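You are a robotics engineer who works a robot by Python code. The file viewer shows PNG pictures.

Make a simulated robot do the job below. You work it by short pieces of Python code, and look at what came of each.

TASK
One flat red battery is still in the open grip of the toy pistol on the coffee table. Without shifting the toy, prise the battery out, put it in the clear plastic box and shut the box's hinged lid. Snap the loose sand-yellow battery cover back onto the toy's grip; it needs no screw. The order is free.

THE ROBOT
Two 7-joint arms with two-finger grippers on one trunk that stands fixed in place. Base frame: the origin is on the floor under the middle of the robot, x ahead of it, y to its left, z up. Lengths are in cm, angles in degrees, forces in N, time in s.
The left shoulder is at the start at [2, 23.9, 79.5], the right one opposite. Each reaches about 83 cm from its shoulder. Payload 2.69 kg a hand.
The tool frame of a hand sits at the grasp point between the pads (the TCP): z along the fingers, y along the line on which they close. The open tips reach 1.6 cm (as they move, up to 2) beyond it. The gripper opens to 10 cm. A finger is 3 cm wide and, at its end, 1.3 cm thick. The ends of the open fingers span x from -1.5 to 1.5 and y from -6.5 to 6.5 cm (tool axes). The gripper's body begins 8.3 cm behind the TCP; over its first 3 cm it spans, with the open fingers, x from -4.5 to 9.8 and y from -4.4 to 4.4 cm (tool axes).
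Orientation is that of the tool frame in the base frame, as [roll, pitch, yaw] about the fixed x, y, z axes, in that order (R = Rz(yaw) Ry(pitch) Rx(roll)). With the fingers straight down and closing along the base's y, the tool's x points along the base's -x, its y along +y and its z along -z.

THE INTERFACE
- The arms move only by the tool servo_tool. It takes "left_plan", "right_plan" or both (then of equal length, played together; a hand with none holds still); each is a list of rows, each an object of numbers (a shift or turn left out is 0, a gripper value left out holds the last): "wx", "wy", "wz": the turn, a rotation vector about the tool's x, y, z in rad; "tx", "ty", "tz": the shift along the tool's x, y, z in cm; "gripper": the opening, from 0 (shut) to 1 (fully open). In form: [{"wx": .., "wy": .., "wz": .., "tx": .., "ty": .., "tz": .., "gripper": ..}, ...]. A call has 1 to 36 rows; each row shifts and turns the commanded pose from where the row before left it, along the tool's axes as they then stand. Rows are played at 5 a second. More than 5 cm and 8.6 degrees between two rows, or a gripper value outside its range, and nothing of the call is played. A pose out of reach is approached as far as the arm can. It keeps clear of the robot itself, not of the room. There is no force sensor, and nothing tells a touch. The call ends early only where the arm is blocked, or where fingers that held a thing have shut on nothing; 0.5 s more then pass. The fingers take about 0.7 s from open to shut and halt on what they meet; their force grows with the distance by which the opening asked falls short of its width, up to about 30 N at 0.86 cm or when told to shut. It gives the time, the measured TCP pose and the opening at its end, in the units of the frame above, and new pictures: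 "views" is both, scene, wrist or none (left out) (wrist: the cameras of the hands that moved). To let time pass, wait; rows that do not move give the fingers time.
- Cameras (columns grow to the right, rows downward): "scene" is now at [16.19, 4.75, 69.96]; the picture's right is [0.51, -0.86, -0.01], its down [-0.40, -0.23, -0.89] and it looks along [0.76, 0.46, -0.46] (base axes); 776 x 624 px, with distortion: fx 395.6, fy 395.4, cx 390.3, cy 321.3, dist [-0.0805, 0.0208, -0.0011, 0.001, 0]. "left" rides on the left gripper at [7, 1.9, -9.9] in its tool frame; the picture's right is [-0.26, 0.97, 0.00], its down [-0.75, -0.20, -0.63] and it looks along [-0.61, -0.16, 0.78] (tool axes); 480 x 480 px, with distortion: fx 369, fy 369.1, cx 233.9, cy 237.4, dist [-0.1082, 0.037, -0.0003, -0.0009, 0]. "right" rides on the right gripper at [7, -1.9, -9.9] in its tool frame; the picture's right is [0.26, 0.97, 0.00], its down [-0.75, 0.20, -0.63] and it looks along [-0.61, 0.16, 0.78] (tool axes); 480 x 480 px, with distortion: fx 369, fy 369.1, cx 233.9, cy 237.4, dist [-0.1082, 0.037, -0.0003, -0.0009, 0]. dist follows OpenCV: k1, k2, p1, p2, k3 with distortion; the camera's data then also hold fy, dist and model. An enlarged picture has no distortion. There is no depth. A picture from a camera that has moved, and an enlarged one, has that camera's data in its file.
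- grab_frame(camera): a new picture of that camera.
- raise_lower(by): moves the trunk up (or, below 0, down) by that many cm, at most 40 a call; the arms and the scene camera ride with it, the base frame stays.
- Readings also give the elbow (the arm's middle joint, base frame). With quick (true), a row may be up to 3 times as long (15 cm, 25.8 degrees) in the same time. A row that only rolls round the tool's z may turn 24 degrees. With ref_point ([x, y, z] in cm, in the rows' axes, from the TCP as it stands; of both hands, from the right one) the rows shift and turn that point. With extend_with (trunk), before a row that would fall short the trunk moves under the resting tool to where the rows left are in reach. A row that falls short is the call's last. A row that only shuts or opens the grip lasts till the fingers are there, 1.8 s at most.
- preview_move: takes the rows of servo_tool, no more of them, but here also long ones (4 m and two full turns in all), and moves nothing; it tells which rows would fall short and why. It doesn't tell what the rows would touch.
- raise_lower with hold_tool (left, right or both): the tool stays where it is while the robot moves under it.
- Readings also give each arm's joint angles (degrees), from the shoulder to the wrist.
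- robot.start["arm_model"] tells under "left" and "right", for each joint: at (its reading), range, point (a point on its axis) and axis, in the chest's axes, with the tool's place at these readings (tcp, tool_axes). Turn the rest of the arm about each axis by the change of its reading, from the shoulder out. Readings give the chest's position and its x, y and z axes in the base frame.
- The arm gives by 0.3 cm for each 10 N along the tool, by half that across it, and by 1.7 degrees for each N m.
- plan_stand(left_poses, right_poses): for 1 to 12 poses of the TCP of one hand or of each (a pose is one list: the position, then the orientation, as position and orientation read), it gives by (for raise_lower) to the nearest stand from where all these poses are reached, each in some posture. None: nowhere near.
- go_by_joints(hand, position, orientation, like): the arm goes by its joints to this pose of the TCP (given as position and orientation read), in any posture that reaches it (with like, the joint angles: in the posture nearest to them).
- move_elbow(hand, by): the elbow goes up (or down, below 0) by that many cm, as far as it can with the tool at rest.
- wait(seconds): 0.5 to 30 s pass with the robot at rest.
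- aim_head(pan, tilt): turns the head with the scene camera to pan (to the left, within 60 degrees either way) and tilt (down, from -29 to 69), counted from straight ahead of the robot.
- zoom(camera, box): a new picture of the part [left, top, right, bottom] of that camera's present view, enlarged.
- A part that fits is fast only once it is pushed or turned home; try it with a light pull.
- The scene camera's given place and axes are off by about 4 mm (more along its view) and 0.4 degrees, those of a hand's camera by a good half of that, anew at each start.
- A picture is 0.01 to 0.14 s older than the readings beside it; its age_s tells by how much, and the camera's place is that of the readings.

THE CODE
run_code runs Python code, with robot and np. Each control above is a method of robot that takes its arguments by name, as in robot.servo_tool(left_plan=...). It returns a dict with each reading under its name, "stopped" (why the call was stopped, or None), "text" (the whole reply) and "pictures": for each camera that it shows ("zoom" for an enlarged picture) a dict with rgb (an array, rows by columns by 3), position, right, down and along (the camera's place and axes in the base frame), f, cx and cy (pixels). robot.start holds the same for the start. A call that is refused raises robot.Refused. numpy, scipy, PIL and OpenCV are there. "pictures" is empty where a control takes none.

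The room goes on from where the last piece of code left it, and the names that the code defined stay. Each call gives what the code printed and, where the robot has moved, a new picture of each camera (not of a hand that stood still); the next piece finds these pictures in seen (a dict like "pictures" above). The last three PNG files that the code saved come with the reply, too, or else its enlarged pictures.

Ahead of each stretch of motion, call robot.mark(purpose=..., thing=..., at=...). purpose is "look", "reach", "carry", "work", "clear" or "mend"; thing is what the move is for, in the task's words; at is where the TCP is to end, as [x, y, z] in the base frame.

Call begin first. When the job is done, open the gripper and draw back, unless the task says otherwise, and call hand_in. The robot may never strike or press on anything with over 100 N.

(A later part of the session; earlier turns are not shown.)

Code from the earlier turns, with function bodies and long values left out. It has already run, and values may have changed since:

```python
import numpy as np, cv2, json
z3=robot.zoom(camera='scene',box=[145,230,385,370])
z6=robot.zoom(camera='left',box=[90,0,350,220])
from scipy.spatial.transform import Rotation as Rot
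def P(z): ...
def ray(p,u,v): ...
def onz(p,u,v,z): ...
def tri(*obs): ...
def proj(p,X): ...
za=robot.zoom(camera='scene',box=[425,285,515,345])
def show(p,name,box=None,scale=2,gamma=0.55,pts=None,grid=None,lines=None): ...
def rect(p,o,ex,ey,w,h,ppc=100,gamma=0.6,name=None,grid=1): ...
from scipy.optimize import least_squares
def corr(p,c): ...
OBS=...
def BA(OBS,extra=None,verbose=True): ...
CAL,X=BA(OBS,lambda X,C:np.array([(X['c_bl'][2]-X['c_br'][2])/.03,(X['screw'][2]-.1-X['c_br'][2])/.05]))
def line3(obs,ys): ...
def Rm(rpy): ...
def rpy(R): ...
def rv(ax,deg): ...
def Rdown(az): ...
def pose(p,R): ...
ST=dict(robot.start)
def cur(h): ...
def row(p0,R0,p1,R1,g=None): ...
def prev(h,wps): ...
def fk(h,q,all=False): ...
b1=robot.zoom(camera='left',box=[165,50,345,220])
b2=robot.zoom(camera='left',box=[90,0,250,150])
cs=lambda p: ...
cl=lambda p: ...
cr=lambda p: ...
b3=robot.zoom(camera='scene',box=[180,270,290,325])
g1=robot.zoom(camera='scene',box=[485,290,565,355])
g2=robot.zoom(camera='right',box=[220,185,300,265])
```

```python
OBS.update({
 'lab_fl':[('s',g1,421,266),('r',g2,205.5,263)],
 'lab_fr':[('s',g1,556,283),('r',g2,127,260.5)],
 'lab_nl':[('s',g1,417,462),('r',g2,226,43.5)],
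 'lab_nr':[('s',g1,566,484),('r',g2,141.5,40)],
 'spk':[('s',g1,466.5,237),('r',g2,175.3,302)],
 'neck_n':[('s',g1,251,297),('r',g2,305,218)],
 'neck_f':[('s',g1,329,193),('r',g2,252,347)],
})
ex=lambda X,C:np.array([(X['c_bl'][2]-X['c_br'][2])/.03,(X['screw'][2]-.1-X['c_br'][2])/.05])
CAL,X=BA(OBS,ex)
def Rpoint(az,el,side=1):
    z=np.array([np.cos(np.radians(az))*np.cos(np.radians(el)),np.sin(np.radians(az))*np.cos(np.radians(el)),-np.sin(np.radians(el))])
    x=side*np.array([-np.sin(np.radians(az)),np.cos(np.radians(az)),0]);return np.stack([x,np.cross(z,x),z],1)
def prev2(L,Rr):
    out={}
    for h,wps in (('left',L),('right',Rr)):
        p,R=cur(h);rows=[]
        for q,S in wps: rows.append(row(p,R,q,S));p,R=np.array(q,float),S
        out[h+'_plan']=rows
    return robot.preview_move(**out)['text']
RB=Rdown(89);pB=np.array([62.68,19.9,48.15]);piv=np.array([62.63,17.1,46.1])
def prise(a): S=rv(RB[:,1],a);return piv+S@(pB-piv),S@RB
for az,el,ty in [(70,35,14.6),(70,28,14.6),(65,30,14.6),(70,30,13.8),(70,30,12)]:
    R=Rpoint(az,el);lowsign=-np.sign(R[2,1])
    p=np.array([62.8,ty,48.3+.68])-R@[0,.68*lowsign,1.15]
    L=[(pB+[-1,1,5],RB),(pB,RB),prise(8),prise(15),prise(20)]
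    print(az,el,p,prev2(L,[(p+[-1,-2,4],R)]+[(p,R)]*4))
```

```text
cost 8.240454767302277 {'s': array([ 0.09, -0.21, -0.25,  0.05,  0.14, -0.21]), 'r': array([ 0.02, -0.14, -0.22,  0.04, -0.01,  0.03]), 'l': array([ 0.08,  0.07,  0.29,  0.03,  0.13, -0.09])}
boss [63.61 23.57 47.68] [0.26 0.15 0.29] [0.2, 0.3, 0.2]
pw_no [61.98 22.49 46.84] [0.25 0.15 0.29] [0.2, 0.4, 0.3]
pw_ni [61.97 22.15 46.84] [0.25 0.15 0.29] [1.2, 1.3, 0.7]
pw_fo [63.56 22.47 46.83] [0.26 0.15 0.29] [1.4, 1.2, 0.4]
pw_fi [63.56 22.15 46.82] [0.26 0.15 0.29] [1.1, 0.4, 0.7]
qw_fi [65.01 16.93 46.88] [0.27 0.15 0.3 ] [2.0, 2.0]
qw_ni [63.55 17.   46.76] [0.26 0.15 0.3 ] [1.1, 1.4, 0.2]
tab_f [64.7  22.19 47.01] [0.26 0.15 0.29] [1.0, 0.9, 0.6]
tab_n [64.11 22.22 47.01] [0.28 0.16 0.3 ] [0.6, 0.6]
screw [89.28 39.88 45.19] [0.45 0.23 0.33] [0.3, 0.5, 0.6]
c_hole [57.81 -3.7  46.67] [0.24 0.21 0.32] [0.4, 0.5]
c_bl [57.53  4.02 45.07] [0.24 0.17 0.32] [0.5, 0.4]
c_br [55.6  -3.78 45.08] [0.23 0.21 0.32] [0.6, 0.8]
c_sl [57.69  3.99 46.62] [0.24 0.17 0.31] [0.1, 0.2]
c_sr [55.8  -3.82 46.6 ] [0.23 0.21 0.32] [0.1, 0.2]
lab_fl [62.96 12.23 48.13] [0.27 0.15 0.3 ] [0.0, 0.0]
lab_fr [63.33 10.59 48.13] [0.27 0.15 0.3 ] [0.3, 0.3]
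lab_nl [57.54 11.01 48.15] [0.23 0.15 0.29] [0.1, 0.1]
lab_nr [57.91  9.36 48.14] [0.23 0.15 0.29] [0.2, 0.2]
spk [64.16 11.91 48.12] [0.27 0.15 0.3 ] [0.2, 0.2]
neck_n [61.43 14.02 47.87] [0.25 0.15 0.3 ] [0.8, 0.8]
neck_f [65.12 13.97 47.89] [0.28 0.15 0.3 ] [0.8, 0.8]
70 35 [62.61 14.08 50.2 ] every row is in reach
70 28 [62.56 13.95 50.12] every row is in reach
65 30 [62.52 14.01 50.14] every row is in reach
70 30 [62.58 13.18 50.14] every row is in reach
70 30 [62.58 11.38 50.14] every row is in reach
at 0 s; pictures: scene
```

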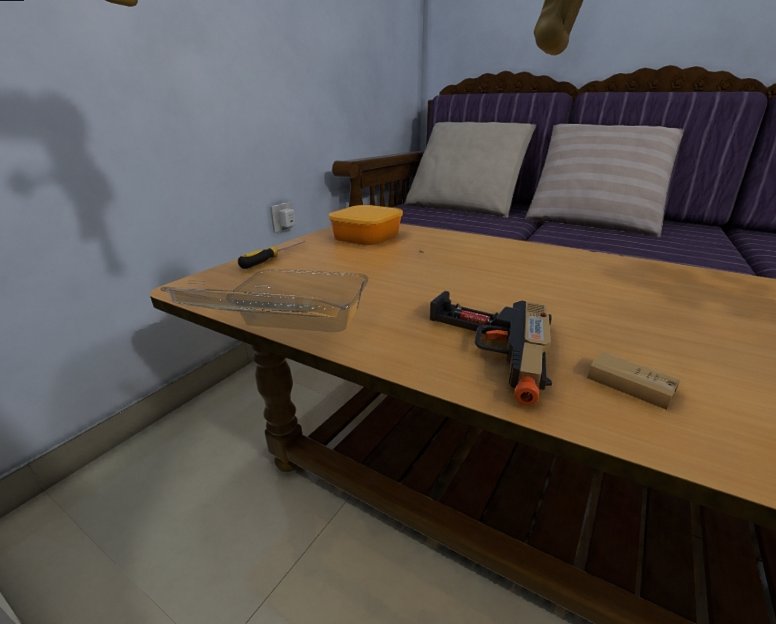

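```python
from scipy.interpolate import CubicSpline, PchipInterpolator
from scipy.spatial.transform import RotationSpline, Slerp
CMD={h:cur(h) for h in ('left','right')};GR={'left':1.,'right':1.}
def upd(r):
    for k,v in r.items():
        if k not in('pictures',): ST[k]=v
    return r
def dense(h,wps,smooth=True):
    ps=np.array([CMD[h][0]]+[w[0] for w in wps],float);Rs=Rot.from_matrix(np.array([CMD[h][1]]+[w[1] for w in wps]))
    d=np.maximum(np.linalg.norm(np.diff(ps,axis=0),axis=1),np.degrees((Rs[:-1].inv()*Rs[1:]).magnitude())*.4)+1e-4
    s=np.r_[0,np.cumsum(d)];u=np.linspace(0,s[-1],600)
    if smooth and len(ps)>2: return PchipInterpolator(s,ps)(u),RotationSpline(s,Rs)(u) if smooth=='rs' else Slerp(s,Rs)(u)
    return np.stack([np.interp(u,s,ps[:,i]) for i in range(3)],1),Slerp(s,Rs)(u)
def sample(h,wps,v=3.,w=6.5,n=None,smooth=True):
    p,R=dense(h,wps,smooth)
    c=np.r_[0,np.cumsum(np.maximum(np.linalg.norm(np.diff(p,axis=0),axis=1)/v,np.degrees((R[:-1].inv()*R[1:]).magnitude())/w)+1e-9)]
    if n is None: n=int(np.ceil(c[-1]+(2 if c[-1]>3 else 1)))
    k=np.arange(n);sp=np.minimum(1,np.minimum(k+1,n-k)/(3. if n>5 else 2.));t=np.cumsum(sp)/sp.sum()*c[-1];t=np.minimum(t,c[-1])
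    return [(np.array([np.interp(a,c,p[:,i]) for i in range(3)]),Slerp(c,R)(a).as_matrix()) for a in t]
def mkrows(h,poses,g=None):
    p,R=CMD[h];rows=[]
    for i,(q,S) in enumerate(poses):
        gg=None
        if isinstance(g,dict): gg=g.get(i,g.get(i-len(poses)))
        elif g is not None and i==0: gg=g
        rows.append(row(p,R,q,S,gg));p,R=q,S
    return rows
def play(L=None,R=None,gl=None,gr=None,dry=False,**kw):
    a={}
    if L: a['left_plan']=mkrows('left',L,gl)
    if R: a['right_plan']=mkrows('right',R,gr)
    t=robot.preview_move(**a)['text']
    if dry or t!='every row is in reach': print('PREVIEW',len(L or R),t);return None
    r=upd(robot.servo_tool(**a,**kw))
    for h,W in(('left',L),('right',R)):
        if W:
            CMD[h]=W[-1];p,S=cur(h)
            print(h,'rows',len(W),'at',p,'err',p-W[-1][0],'rot err',np.degrees(Rot.from_matrix(S@W[-1][1].T).as_rotvec()),'w',r[h+'_width'],'q',r[h+'_joint angles'])
    print('t',r['time_s'],'stopped',r['stopped'],'chest',r.get('chest position'),r.get('trunk travel left (down, up)'))
    if r['stopped']: print(r['text'])
    return r
RH=Rpoint(70,35);lows=-np.sign(RH[2,1]);pH=np.array([63.0,14.7,47.95+.68])-RH@[0,.68*lows,1.15]
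pB=np.array([62.68,20.0,48.15])
robot.mark(purpose='reach',thing='battery, and toy pistol to steady it',at=[62.7,20.0,48.2])
r=upd(robot.raise_lower(by=-2.2));print(r['text'])
CMD={h:cur(h) for h in ('left','right')}
L=sample('left',[(pB+[-1.5,1.5,11],RB)],n=17);Rr=sample('right',[(pH+[-2,-1.5,6],RH)],n=17)
r=play(L,Rr,gl={8:.22},gr={6:0.})
```

```text
time_s: 1.2
left_position: [40.88, 42.65, 80.31]
left_orientation: [-179.8, -0.1, -180.0]
left_width: 10.03
left_joint angles: [166.5, 11.3, -21.6, 89.8, -5.0, -72.8, -22.2]
left_elbow: [11.95, 31.3, 107.32]
right_position: [42.88, 4.15, 73.63]
right_orientation: [-179.9, 0.0, 179.9]
right_width: 10.01
right_joint angles: [119.6, 4.7, 82.6, 79.9, 118.9, 90.6, -106.4]
right_elbow: [30.4, -23.62, 93.1]
trunk travel left (down, up): [0.0, 69.0]
chest position: [1.25, 0.13, 77.35]
chest axes: [[0.9999, -0.0001, -0.0172], [0.0001, 1.0, -0.0001], [0.0172, 0.0001, 0.9999]]
head pan, tilt: [30.7, 26.3]
left rows 17 at [61.08 21.38 59.37] err [-0.1  -0.12  0.22] rot err [0.2 0.2 0.3] w 2.15 q [118.5, 5.1, 16.4, 54.3, -18.7, -65.9, -79.5]
right rows 17 at [60.76 12.68 55.87] err [-0.05 -0.    0.02] rot err [ 0.06 -0.13  0.2 ] w 0.0 q [80.5, 7.4, 89.9, 60.6, 107.4, 32.3, -121.9]
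t 6.1 stopped None chest [1.27, 0.12, 77.34] [0.0, 69.0]
at 6 s; pictures: scene, right, left
```

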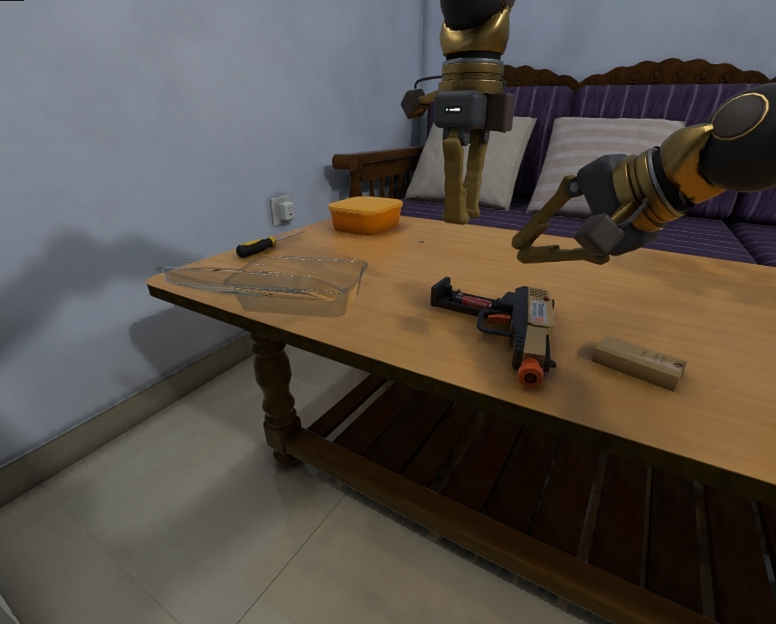

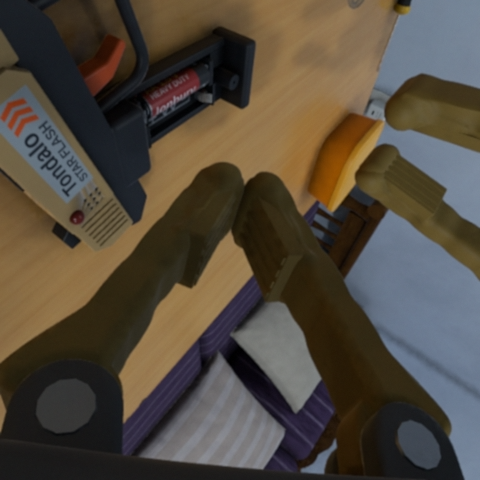

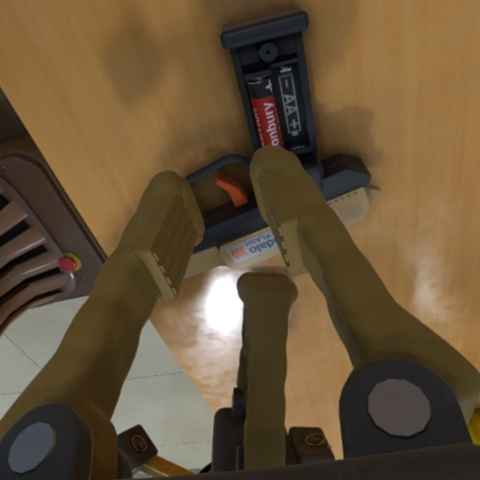

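```python
V1=dict(seen);S1=dict(ST)
h1=robot.zoom(camera='left',box=[195,5,355,165]);h2=robot.zoom(camera='right',box=[120,15,260,155]);h3=robot.zoom(camera='right',box=[0,75,165,240])
h4=robot.zoom(camera='scene',box=[420,175,500,235]);h5=robot.zoom(camera='scene',box=[425,270,515,330]);h6=robot.zoom(camera='scene',box=[500,215,580,275]);h7=robot.zoom(camera='right',box=[330,65,480,225]);h8=robot.zoom(camera='scene',box=[490,275,570,340])
show(h1,'a.png',None,2.2,grid=50);show(h2,'b.png',None,2.2,grid=50);show(h3,'c.png',None,2.2,grid=50)
```

```text
at 6 s; pictures: a.png, b.png, c.png
```

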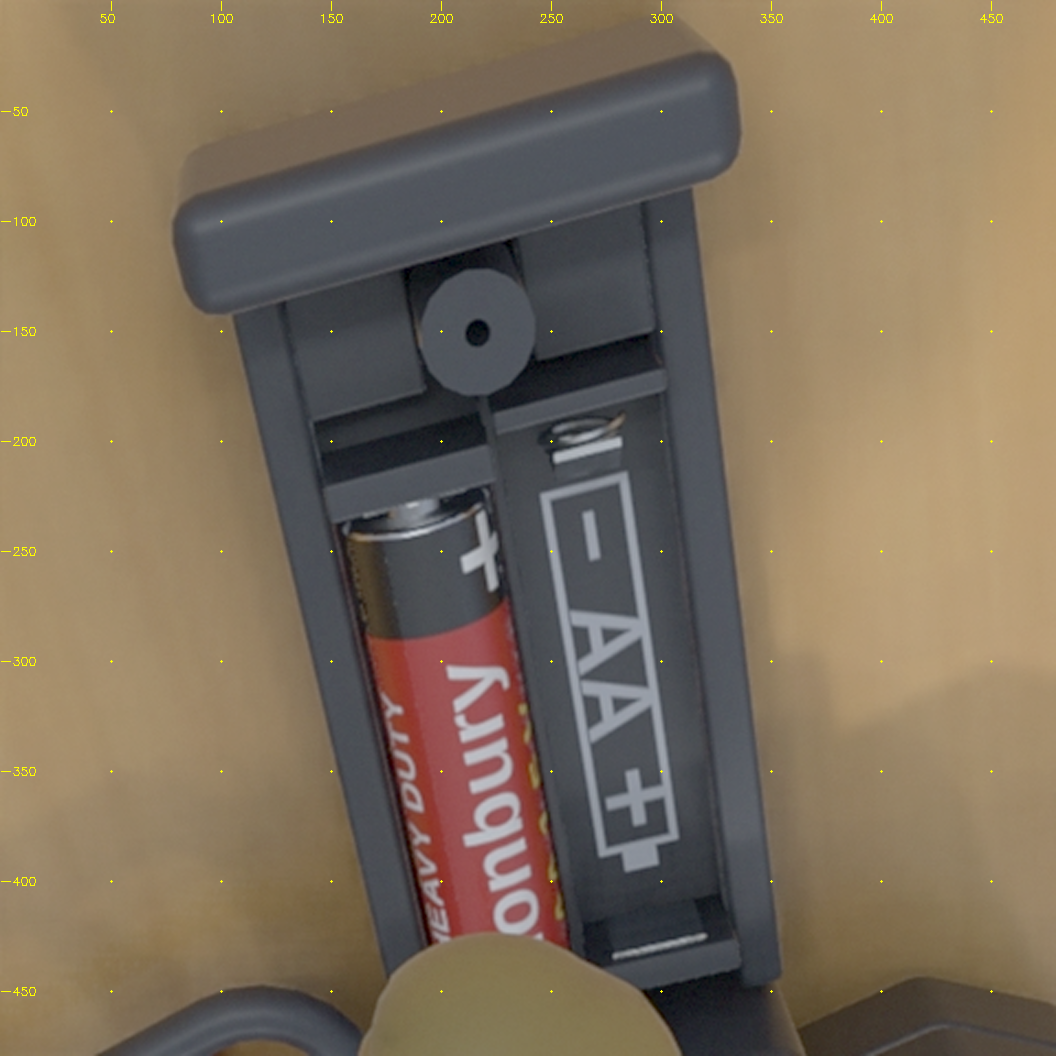

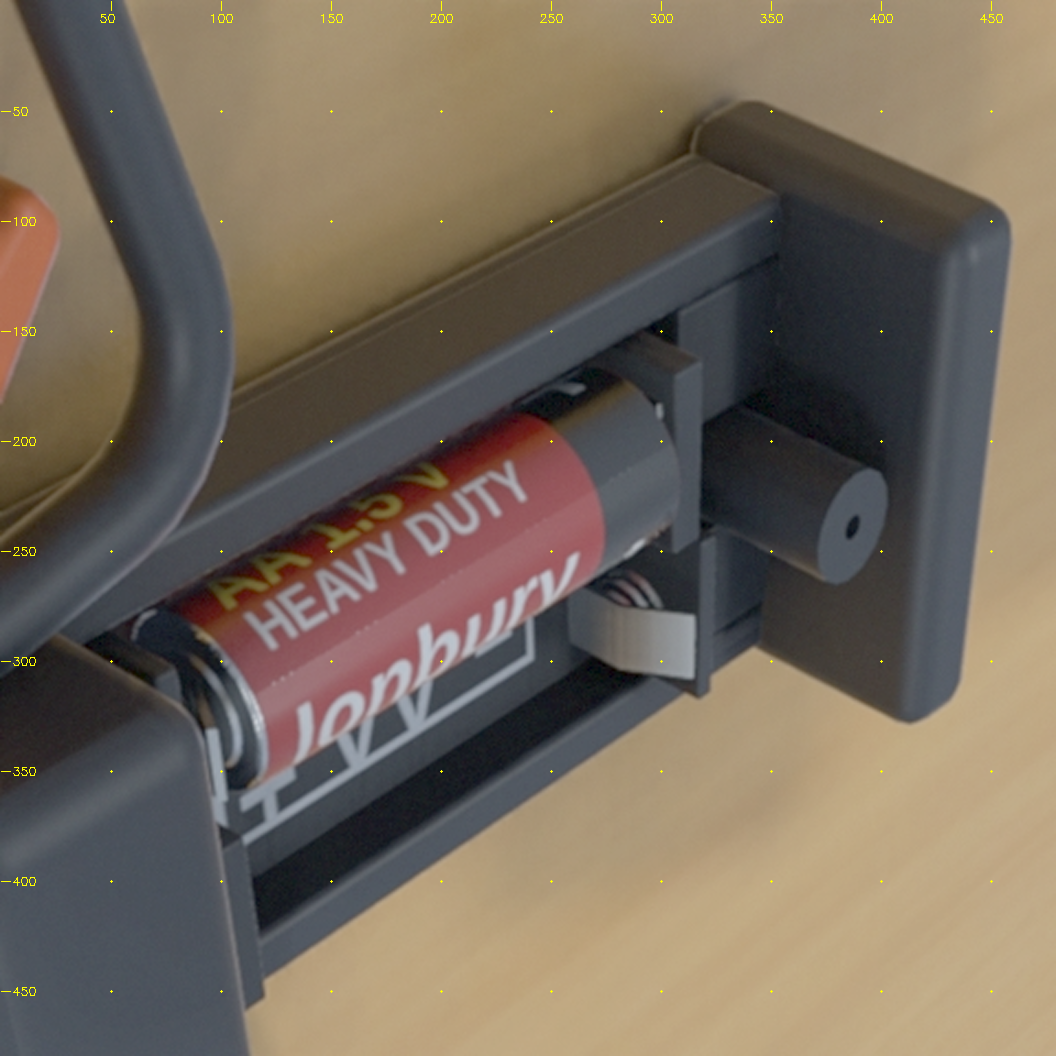

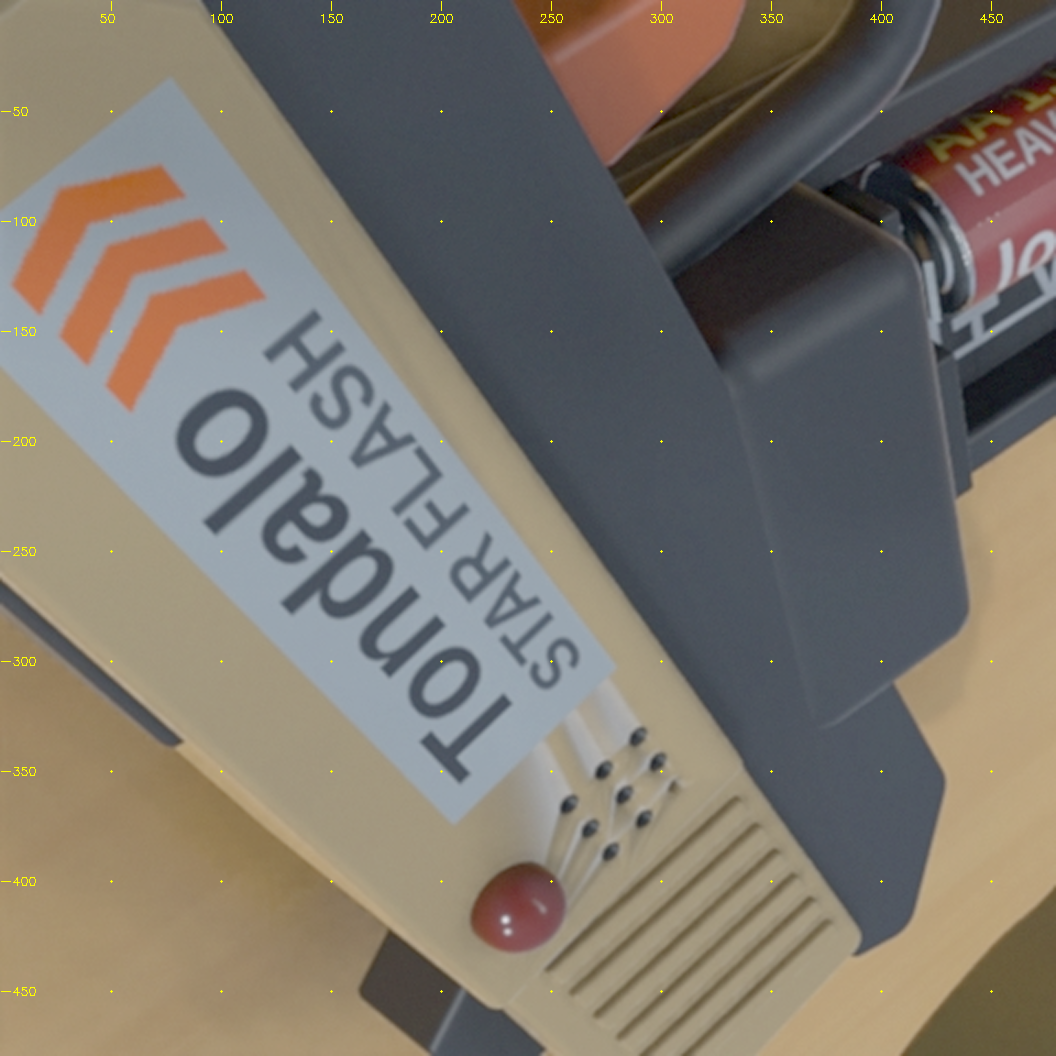

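```python
show(h4,'a.png',None,1.3,grid=50);show(h5,'b.png',None,1.6,grid=50);show(h6,'c.png',None,1.3,grid=50)
```

```text
at 6 s; pictures: a.png, b.png, c.png
```

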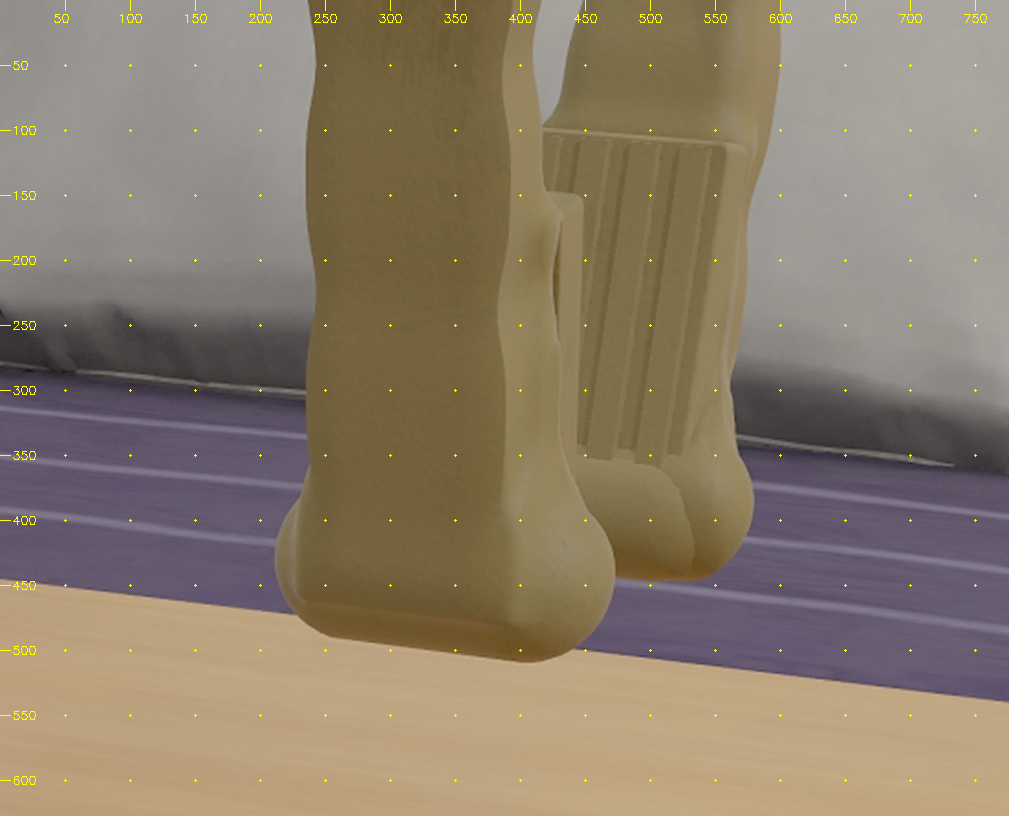

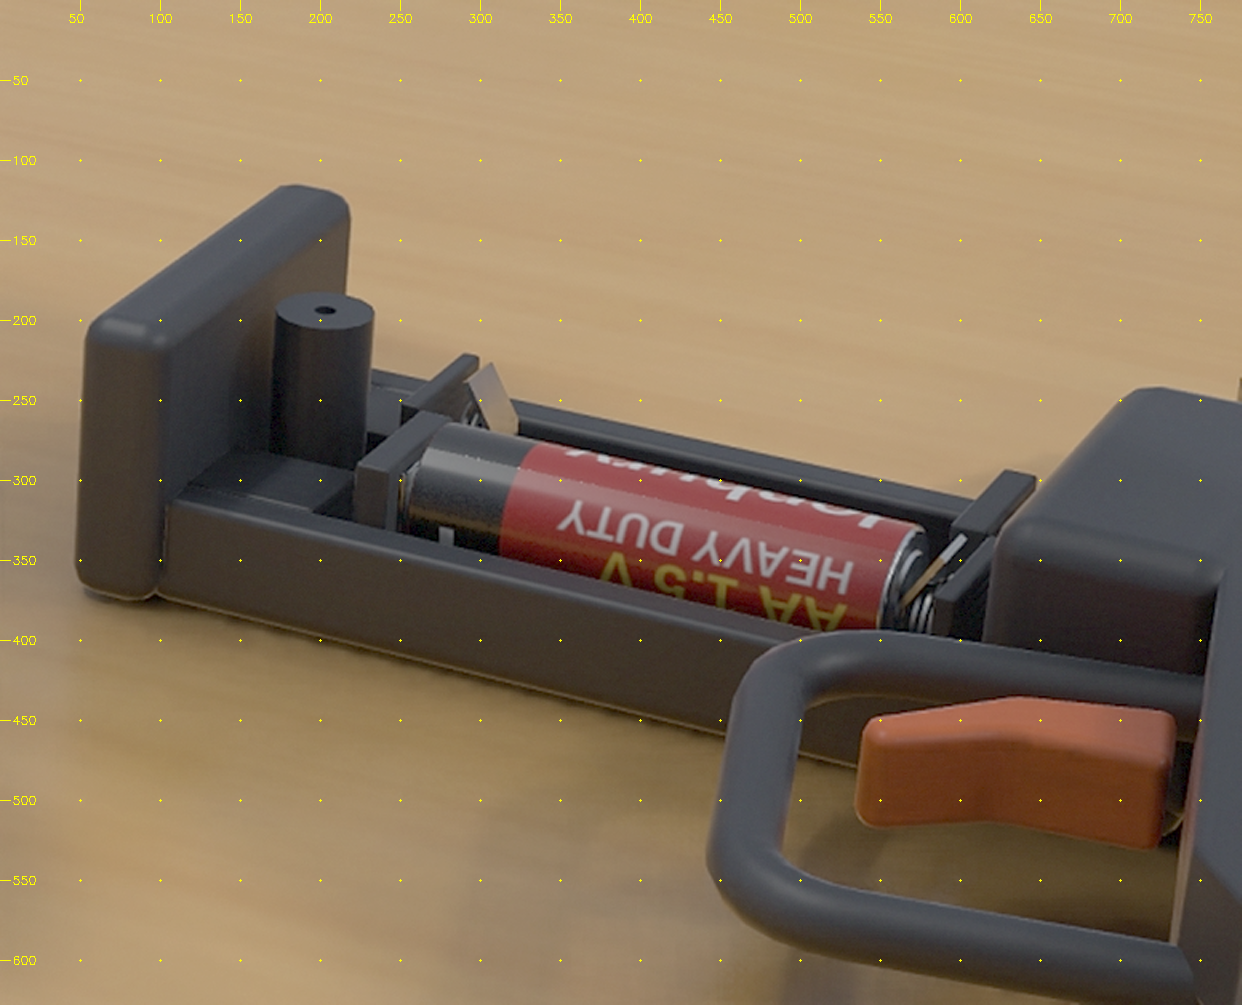

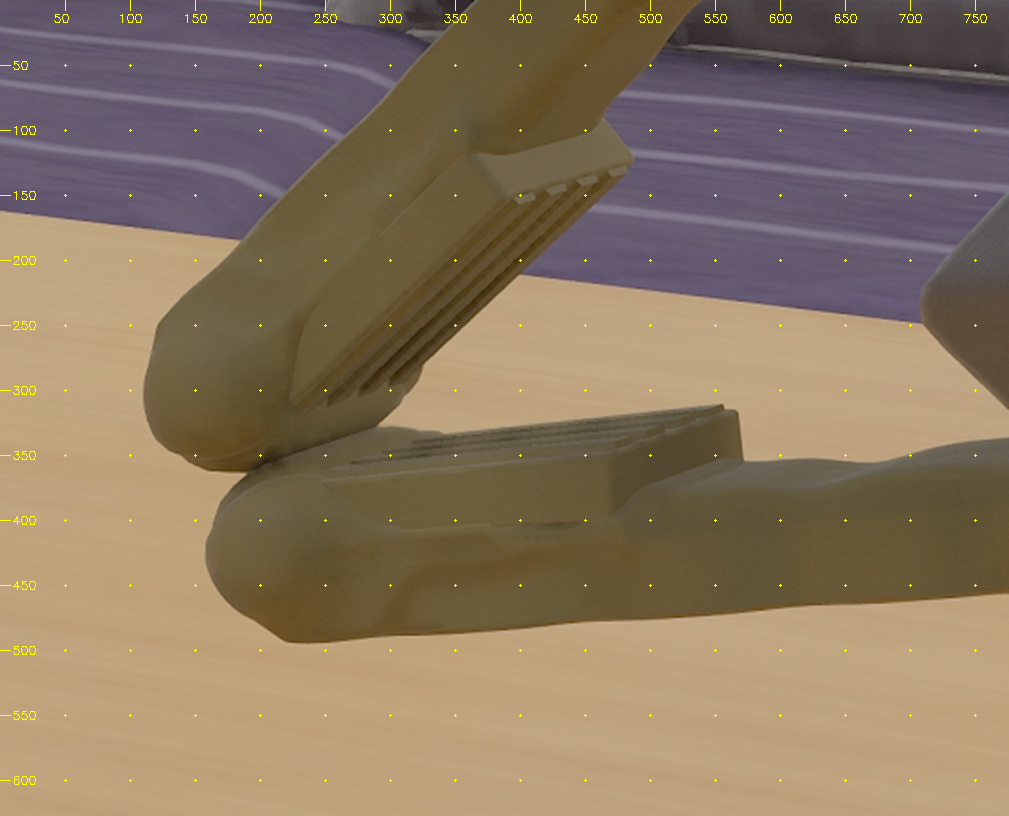

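```python
def add(n,*o): OBS.setdefault(n,[]).extend(o)
add('boss',('l',h1,216.5,150.5),('r',h2,387,238.5),('s',h5,203,193.7))
add('pw_no',('l',h1,147.5,220.5),('r',h2,317.5,163),('s',h5,222,291))
add('pw_ni',('l',h1,151.5,237.5),('r',h2,305,170.5),('s',h5,242,295.5))
add('pw_fo',('l',h1,222,200.5),('r',h2,317,244),('s',h5,264,257))
add('pw_fi',('l',h1,224.5,218.5),('r',h2,305.5,251),('s',h5,283,261))
add('qw_fi',('l',h1,333.5,425.5),('r',h2,119,452),('s',h5,628,293))
add('qw_ni',('r',h2,109.5,382),('s',h5,595,330))
add('tab_f',('r',h2,314.5,308),('s',h5,307,226))
add('tab_n',('r',h2,315,279),('s',h5,291,238))
add('lab_fl',('r',h3,280,302));add('lab_fr',('r',h3,206,374));add('lab_nl',('r',h3,77,35));add('spk',('r',h3,283,361))
def vkey(k,p): return (k,)+tuple(np.round(P(p)['position'],2))
VW={}
def BA2(OBS,extra=None,verbose=True):
    names=list(OBS);X0=np.array([tri(*[o[1:] for o in OBS[n]])[0] for n in names])
    views=sorted({vkey(o[0],o[1]) for n in names for o in OBS[n]});nv=len(views)
    sig={'s':np.array([.3,.3,.5,.3,.3,.3]),'r':np.array([.16,.16,.25,.17,.17,.17]),'l':np.array([.16,.16,.25,.17,.17,.17])};sv=np.array([.05,.05,.05,.07,.07,.07])
    def un(x): return {k:x[6*i:6*i+6] for i,k in enumerate('srl')},dict(zip(views,x[18:18+6*nv].reshape(-1,6))),dict(zip(names,x[18+6*nv:].reshape(-1,3)))
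    def f(x):
        C,V,X=un(x);r=[C[k]/sig[k] for k in 'srl']+[v/sv for v in V.values()]
        for n in names:
            for k,p,u,v in OBS[n]:
                p=P(p);d=np.linalg.norm(X[n]-p['position']);sg=np.hypot(1.,0.015/d*p['f'])
                r.append((proj(corr(p,C[k]+V[vkey(k,p)]),X[n])[0]-[u,v])/sg)
        if extra: r.append(extra(X,C))
        return np.concatenate(r)
    o=least_squares(f,np.r_[np.zeros(18+6*nv),X0.ravel()],method='lm');C,V,X=un(o.x)
    sd=un(np.sqrt(np.diag(np.linalg.inv(o.jac.T@o.jac))))
    if verbose:
        print('cost',o.cost,C,V)
        for n in names: print(n,X[n],sd[2][n],[round(float(np.linalg.norm(proj(corr(p,C[k]+V[vkey(k,p)]),X[n])[0]-[u,v])),1) for k,p,u,v in OBS[n]])
    return C,V,X
CAL,VW,X=BA2(OBS,ex)
def cc(k,p): return corr(p,CAL[k]+VW.get(vkey(k,p),0))
def capsule(p,a,b,r):
    o=np.array(p['position']);out=[]
    for c in (a,b):
        d=(c-o)/np.linalg.norm(c-o);e1=np.cross(d,[0,0.1,1]);e1/=np.linalg.norm(e1);e2=np.cross(d,e1);t=np.linspace(0,2*np.pi,40)
        out.append(c+r*(np.outer(np.cos(t),e1)+np.outer(np.sin(t),e2)))
    pts=np.vstack(out);q=proj(p,pts).astype(np.float32);i=cv2.convexHull(q,returnPoints=False)[:,0]
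    return pts[np.r_[i,i[0]]]
def tips(p,h,zc,r=.66,hl=.85,st=None):
    st=st or ST;t=np.array(st[h+'_position']);R=Rm(st[h+'_orientation']);w=st[h+'_width']
    return [capsule(p,t+R@[-hl,s*(w/2+r),zc],t+R@[hl,s*(w/2+r),zc],r) for s in(-1,1)]
p=cc('s',h4);show(p,'a.png',[150,250,650,560],2,lines=tips(p,'left',1.2))
p=cc('r',h7);show(p,'b.png',None,2,lines=tips(p,'left',1.2),grid=50)
p=cc('l',V1['left']);show(p,'c.png',[100,100,380,340],4,lines=tips(p,'left',1.2)+tips(p,'right',.95))
```

```text
cost 25.98894098712459 {'s': array([-0.01, -0.13, -0.6 ,  0.07,  0.12, -0.17]), 'r': array([-0.07, -0.19, -0.53,  0.03, -0.02,  0.07]), 'l': array([ 0.19,  0.17, -0.17,  0.09,  0.22,  0.  ])} {('l', np.float64(33.73), np.float64(44.48), np.float64(92.51)): array([-0.  ,  0.  ,  0.02,  0.03,  0.02, -0.02]), ('l', np.float64(62.89), np.float64(28.47), np.float64(69.13)): array([ 0.02,  0.02, -0.03, -0.01,  0.01,  0.02]), ('r', np.float64(35.93), np.float64(2.29), np.float64(85.68)): array([ 0.02, -0.  , -0.01, -0.03,  0.02,  0.01]), ('r', np.float64(50.95), np.float64(6.49), np.float64(59.97)): array([-0.03, -0.02, -0.02,  0.03, -0.02, -0.  ]), ('s', np.float64(16.17), np.float64(4.74), np.float64(67.76)): array([-0.  , -0.  , -0.01,  0.  , -0.01,  0.  ]), ('s', np.float64(16.19), np.float64(4.75), np.float64(69.96)): array([ 0.  , -0.  ,  0.01,  0.  ,  0.01, -0.01])}
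boss [63.68 23.66 47.59] [0.1  0.07 0.13] [0.2, 0.4, 0.1, 0.1, 0.5, 0.1]
pw_no [62.05 22.57 46.73] [0.09 0.07 0.13] [0.6, 0.2, 0.3, 0.4, 0.4, 0.5]
pw_ni [62.05 22.23 46.72] [0.09 0.07 0.13] [1.7, 1.0, 0.6, 0.5, 0.7, 0.6]
pw_fo [63.63 22.53 46.73] [0.1  0.07 0.13] [1.0, 1.4, 0.8, 0.4, 0.5, 1.2]
pw_fi [63.61 22.2  46.74] [0.1  0.07 0.13] [0.1, 0.7, 1.8, 1.1, 0.2, 1.0]
qw_fi [65.13 16.98 46.74] [0.1  0.07 0.13] [0.4, 3.0, 1.7, 1.0, 0.9]
qw_ni [63.63 17.04 46.67] [0.1  0.07 0.14] [0.6, 2.1, 0.4, 1.8, 0.6]
tab_f [64.8  22.26 46.91] [0.1  0.07 0.13] [0.9, 0.9, 0.9, 0.9, 0.3]
tab_n [64.18 22.29 46.91] [0.1  0.08 0.13] [0.4, 0.7, 0.2, 0.2]
screw [89.63 40.12 45.07] [0.19 0.13 0.15] [0.3, 0.4, 0.5]
c_hole [57.8  -3.85 46.57] [0.12 0.11 0.15] [0.4, 0.6]
c_bl [57.52  3.94 44.96] [0.11 0.09 0.15] [0.4, 0.4]
c_br [55.57 -3.93 44.96] [0.11 0.12 0.15] [0.6, 0.9]
c_sl [57.69  3.9  46.52] [0.11 0.09 0.15] [0.1, 0.2]
c_sr [55.77 -3.97 46.5 ] [0.12 0.12 0.15] [0.2, 0.2]
lab_fl [63.   12.21 48.04] [0.11 0.08 0.14] [0.2, 0.4, 0.5]
lab_fr [63.37 10.55 48.04] [0.11 0.08 0.14] [0.1, 0.5, 0.4]
lab_nl [57.53 10.98 48.07] [0.09 0.08 0.13] [0.1, 0.6, 0.5]
lab_nr [57.91  9.32 48.05] [0.1  0.08 0.14] [0.1, 0.2]
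spk [64.23 11.89 48.03] [0.12 0.08 0.14] [0.3, 0.3, 0.2]
neck_n [61.47 14.01 47.78] [0.11 0.08 0.14] [0.8, 0.9]
neck_f [65.2  13.96 47.8 ] [0.12 0.08 0.14] [0.7, 0.8]
at 6 s; pictures: a.png, b.png, c.png
```

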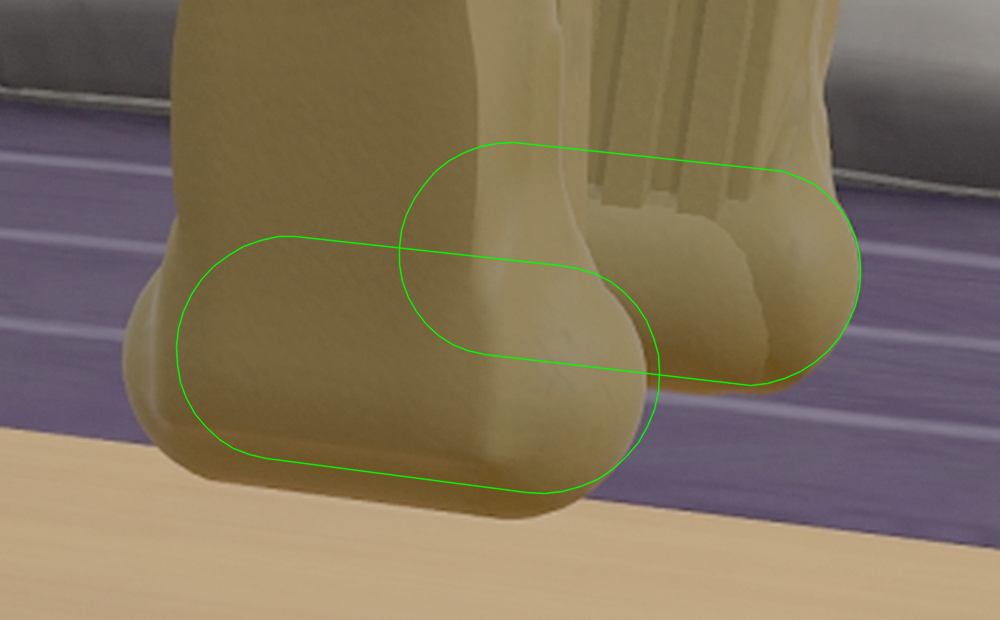

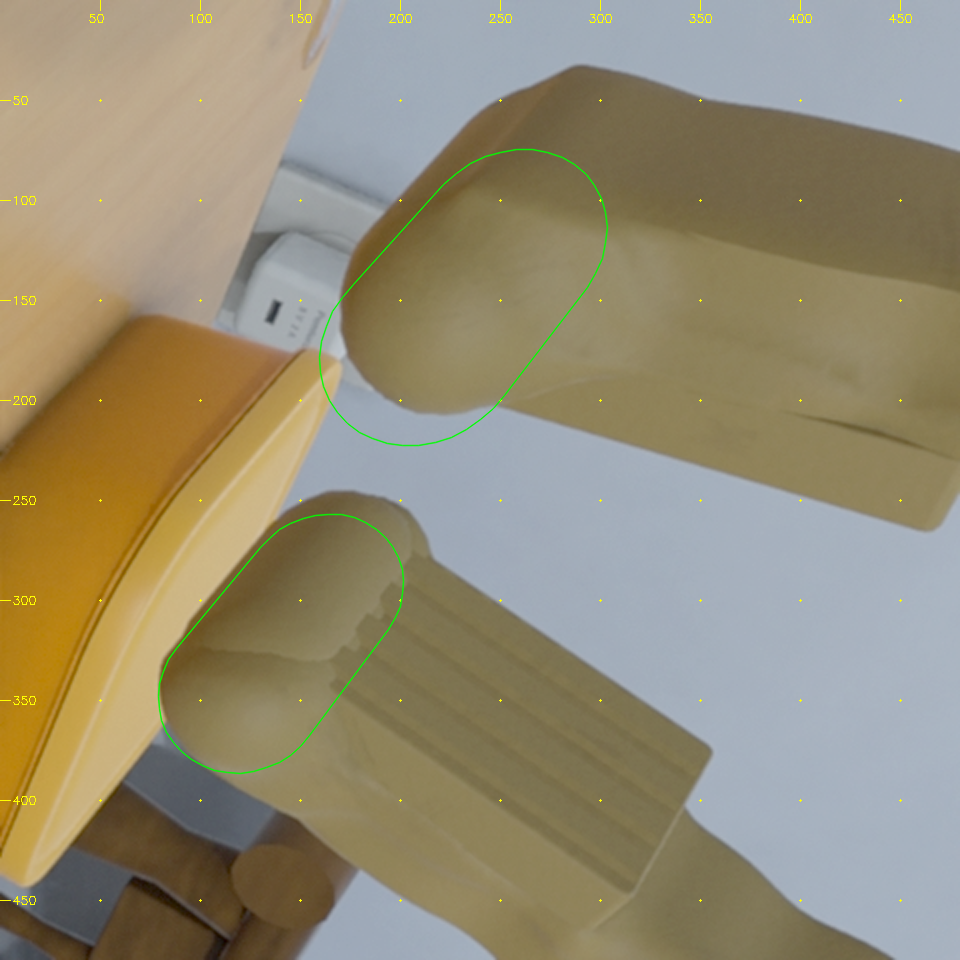

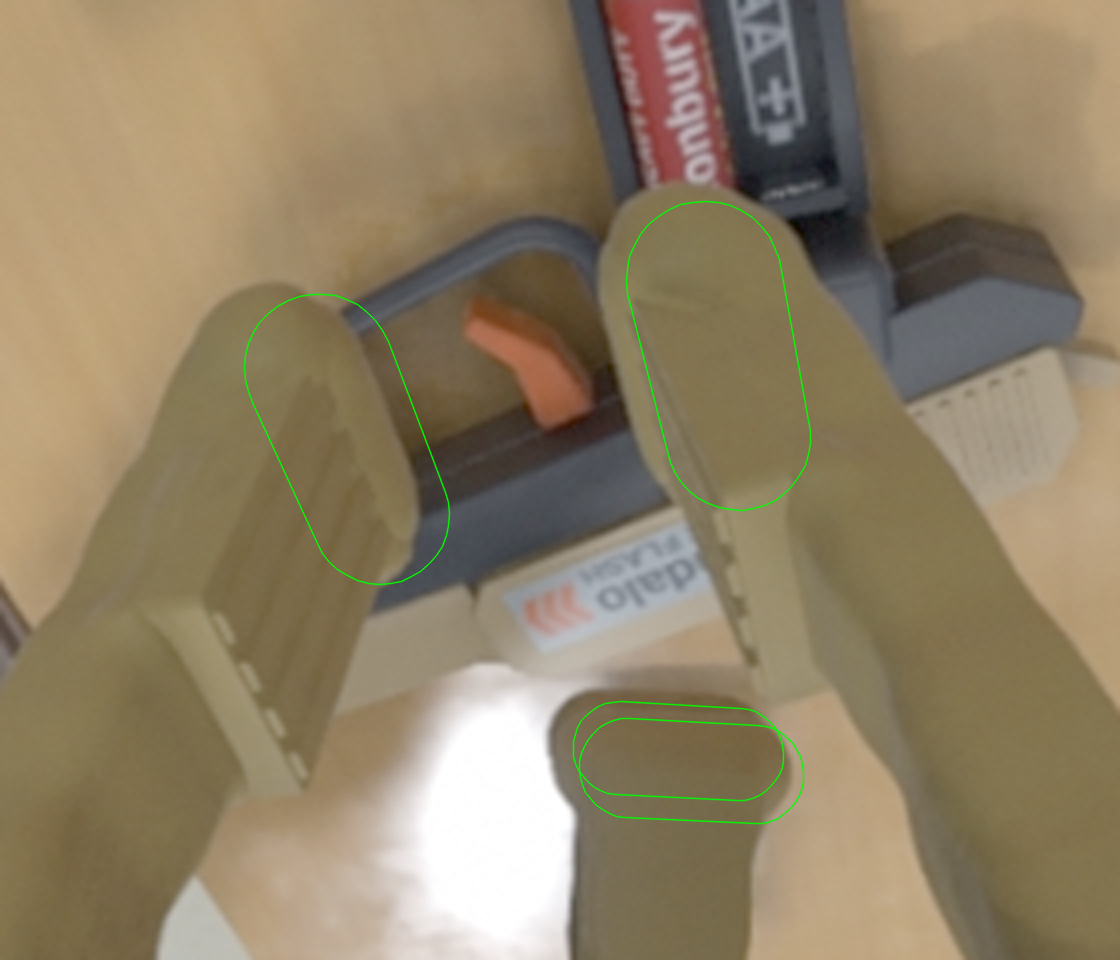

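```python
def un(pts,l,t,s): return [((u+.5)/s-.5+l,(v+.5)/s-.5+t) for u,v in pts]
SIL=[(cc('s',h4),-1,un([(123,360),(140,425),(175,463),(215,482),(350,500),(510,519),(570,503),(620,455),(646,380),(632,315)],150,250,2)),
(cc('s',h4),1,un([(861,275),(845,335),(810,372),(760,392),(660,390)],150,250,2)),
(cc('r',h7),-1,un([(341,315),(350,362),(390,402),(440,414),(355,255),(420,180)],0,0,2)),
(cc('r',h7),1,un([(159,695),(175,745),(170,650),(230,585),(285,515),(345,490),(400,507),(428,545)],0,0,2)),
(cc('l',V1['left']),-1,un([(275,283),(225,298),(320,298),(352,330),(385,400),(412,480),(416,520)],100,100,4)),
(cc('l',V1['left']),1,un([(685,183),(640,195),(608,232),(598,275),(612,360),(640,440),(730,192)],100,100,4))]
def rayseg(o,d,a,b):
    M=np.eye(3)-np.outer(d,d);A=M@(a-o);B=M@(b-a);t=np.clip(-A@B/(B@B),0,1);return np.linalg.norm(A+t*B)
t0,R0=cur('left')
def f(x):
    c=x[:3];hy,r,hl=x[3:6];out=[]
    for p,s,pts in SIL:
        for u,v in pts:
            o,d=ray(p,u,v);out.append(rayseg(o,d,t0+R0@(c+[-hl,s*hy,0]),t0+R0@(c+[hl,s*hy,0]))-r)
    return np.array(out)
o=least_squares(f,[0,0,1.2,1.73,.66,.85]);print(o.x,o.fun,np.std(o.fun));FT=o.x
def line3(obs,ys):
    out=[]
    for y in ys:
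        A=[];b=[]
        for k,p,a,c,off in obs:
            q=cc(k,p);o,d1=ray(q,*a);_,d2=ray(q,*c);n=np.cross(d1,d2);n/=np.linalg.norm(n)
            if off: off=abs(off)*np.sign(n@(np.array([62.75,20,46.3])-o))
            A.append([n[0],n[2]]);b.append(n@o-n[1]*y+off)
        x,res,_,_=np.linalg.lstsq(np.array(A),np.array(b),rcond=None);out.append([x[0],y,x[1],np.sqrt(res[0]) if len(res) else 0])
    return np.array(out)
print('near outer top',line3([('s',za,(100,306),(470,402),0),('r',h2,(100,240),(352,95),0),('l',h1,(106,143),(176,441),0)],[17,24]))
print('near inner top',line3([('s',za,(112,297),(500,397),0),('r',h2,(60,281),(352,115),0),('l',h1,(129,138),(191,425),0)],[17,24]))
print('far outer top',line3([('s',za,(224,220),(592,307),0),('r',h2,(120,444),(345,293),0),('l',h1,(314,88),(354,440),0)],[17,24]))
print('batt axis',line3([('s',za,(275,260),(555,328),.71),('r',h2,(121,357),(290,252),.71),('l',h1,(156,245),(195,427),.71),('l',h1,(225,232),(259,428),.71)],[17,22]))
```

```text
[ 0.08 -0.24  1.14  1.88  0.78  0.86] [-0.03 -0.    0.02  0.03  0.03  0.03  0.03  0.01  0.01 -0.   -0.01  0.02  0.02  0.    0.02 -0.04 -0.02 -0.02 -0.02 -0.02 -0.02 -0.01  0.02 -0.02 -0.09 -0.04
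 -0.01 -0.01 -0.01  0.02  0.    0.01  0.02  0.06  0.02 -0.04 -0.    0.02  0.01  0.    0.05 -0.01 -0.01] 0.026055314314912502
near outer top [[61.47 17.   46.16  0.1 ]
 [61.6  24.   46.17  0.03]]
near inner top [[61.87 17.   46.11  0.02]
 [62.06 24.   46.12  0.01]]
far outer top [[65.63 17.   46.12  0.01]
 [65.82 24.   46.14  0.01]]
batt axis [[62.7  17.   46.29  0.05]
 [62.84 22.   46.3   0.05]]
at 6 s; pictures: none, as the robot has not moved
```

```python
def onplane(p,u,v,q,n):
    o,d=ray(p,u,v);return o+d*((np.array(q)-o)@n)/(d@n)
t1,R1=cur('right')
for u,v in[(225,495),(158,425),(500,477),(775,457)]:
    x=onplane(cc('s',h6),u,v,t1+R1[:,0]*.95,R1[:,0]);print(x,x-t1,R1.T@(x-t1))
p=cc('r',V1['right']);show(p,'a.png',[130,120,350,320],4,lines=tips(p,'right',.92,r=.78))
p=cc('s',h6);show(p,'b.png',None,1.3,lines=tips(p,'right',.92,r=.78))
```

```text
[59.96 13.26 53.68] [-0.8   0.58 -2.19] [ 0.95 -1.63  1.48]
[60.32 14.24 54.31] [-0.44  1.56 -1.56] [ 0.95 -0.53  1.98]
[58.82 10.08 54.77] [-1.94 -2.6  -1.1 ] [ 0.95 -2.68 -1.91]
[57.81  7.29 55.74] [-2.95 -5.39 -0.13] [ 0.95 -3.58 -4.91]
at 6 s; pictures: a.png, b.png
```

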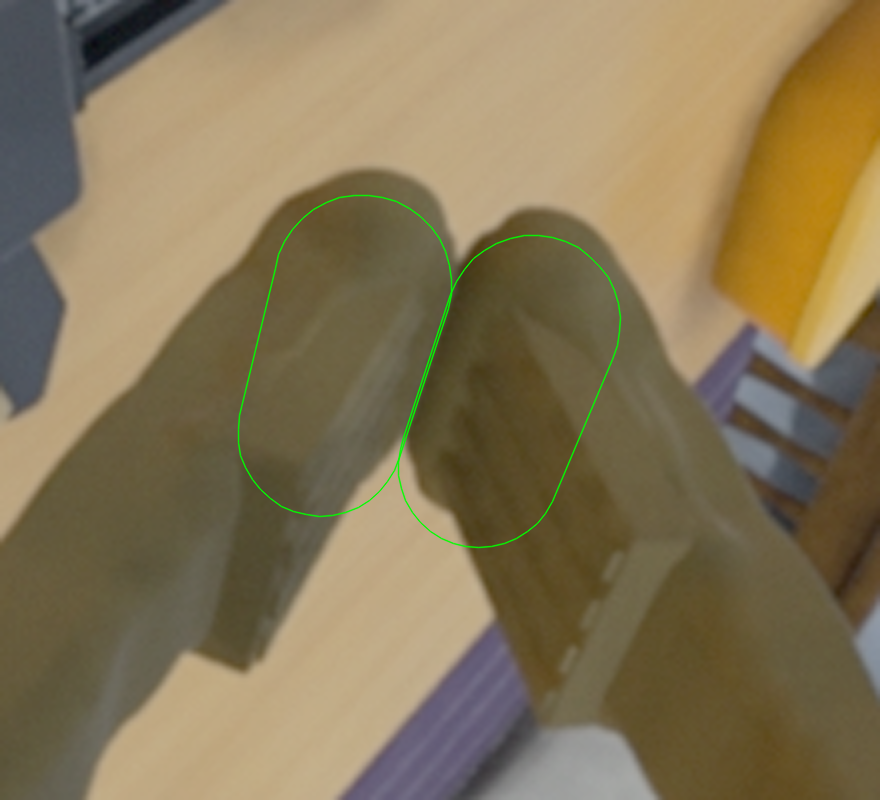

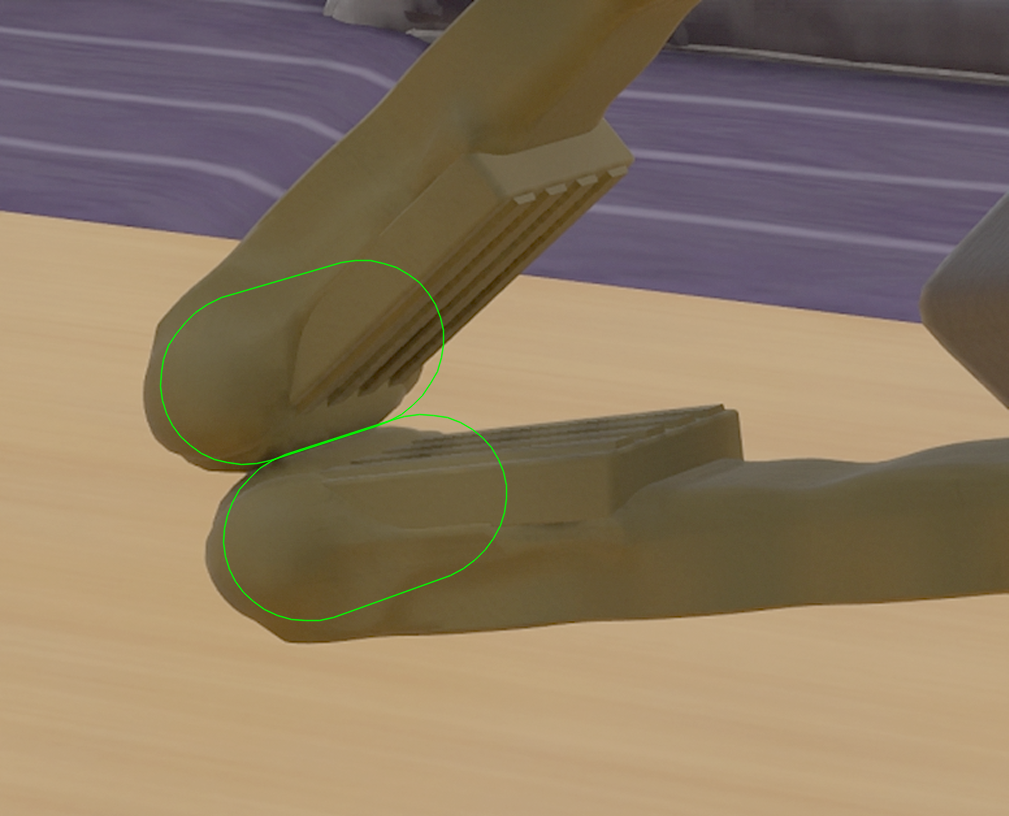

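```python
RB=Rdown(88.4);pB=np.array([62.98,20.05,47.96]);pH=np.array([63.1,14.4,49.85])
robot.mark(purpose='reach',thing='battery, and toy pistol to steady it',at=[63.0,20.0,48.0])
L=sample('left',[(pB+[-.1,.1,4],RB),(pB+[0,0,1.4],RB)],n=9)
Rr=sample('right',[(pH+[0,0,1.6],RH),(pH+[0,0,.7],RH)],n=6)+[(pH+[0,0,d],RH) for d in(.4,.2,0)]
r=play(L,Rr)
k1=robot.zoom(camera='scene',box=[430,262,530,332]);k2=robot.zoom(camera='left',box=[130,70,350,290]);k3=robot.grab_frame(camera='right')['pictures']['right']
show(k1,'a.png',None,1.5,grid=50);show(k2,'b.png',None,2.2,grid=50);show(k3,'c.png',None,2,grid=50)
```

```text
left rows 9 at [62.92 20.19 49.68] err [-0.06  0.14  0.32] rot err [ 0.41  0.19 -0.1 ] w 2.15 q [102.8, 1.8, 16.3, 40.4, -18.8, -63.4, -81.2]
right rows 9 at [62.99 14.45 49.95] err [-0.11  0.05  0.1 ] rot err [ 0.09 -0.03  0.2 ] w 0.0 q [72.4, -4.0, 97.5, 37.6, 112.9, 36.4, -142.4]
t 8.3 stopped None chest [1.27, 0.12, 77.34] [0.0, 69.0]
at 8 s; pictures: scene, right, left, a.png, b.png, c.png
```

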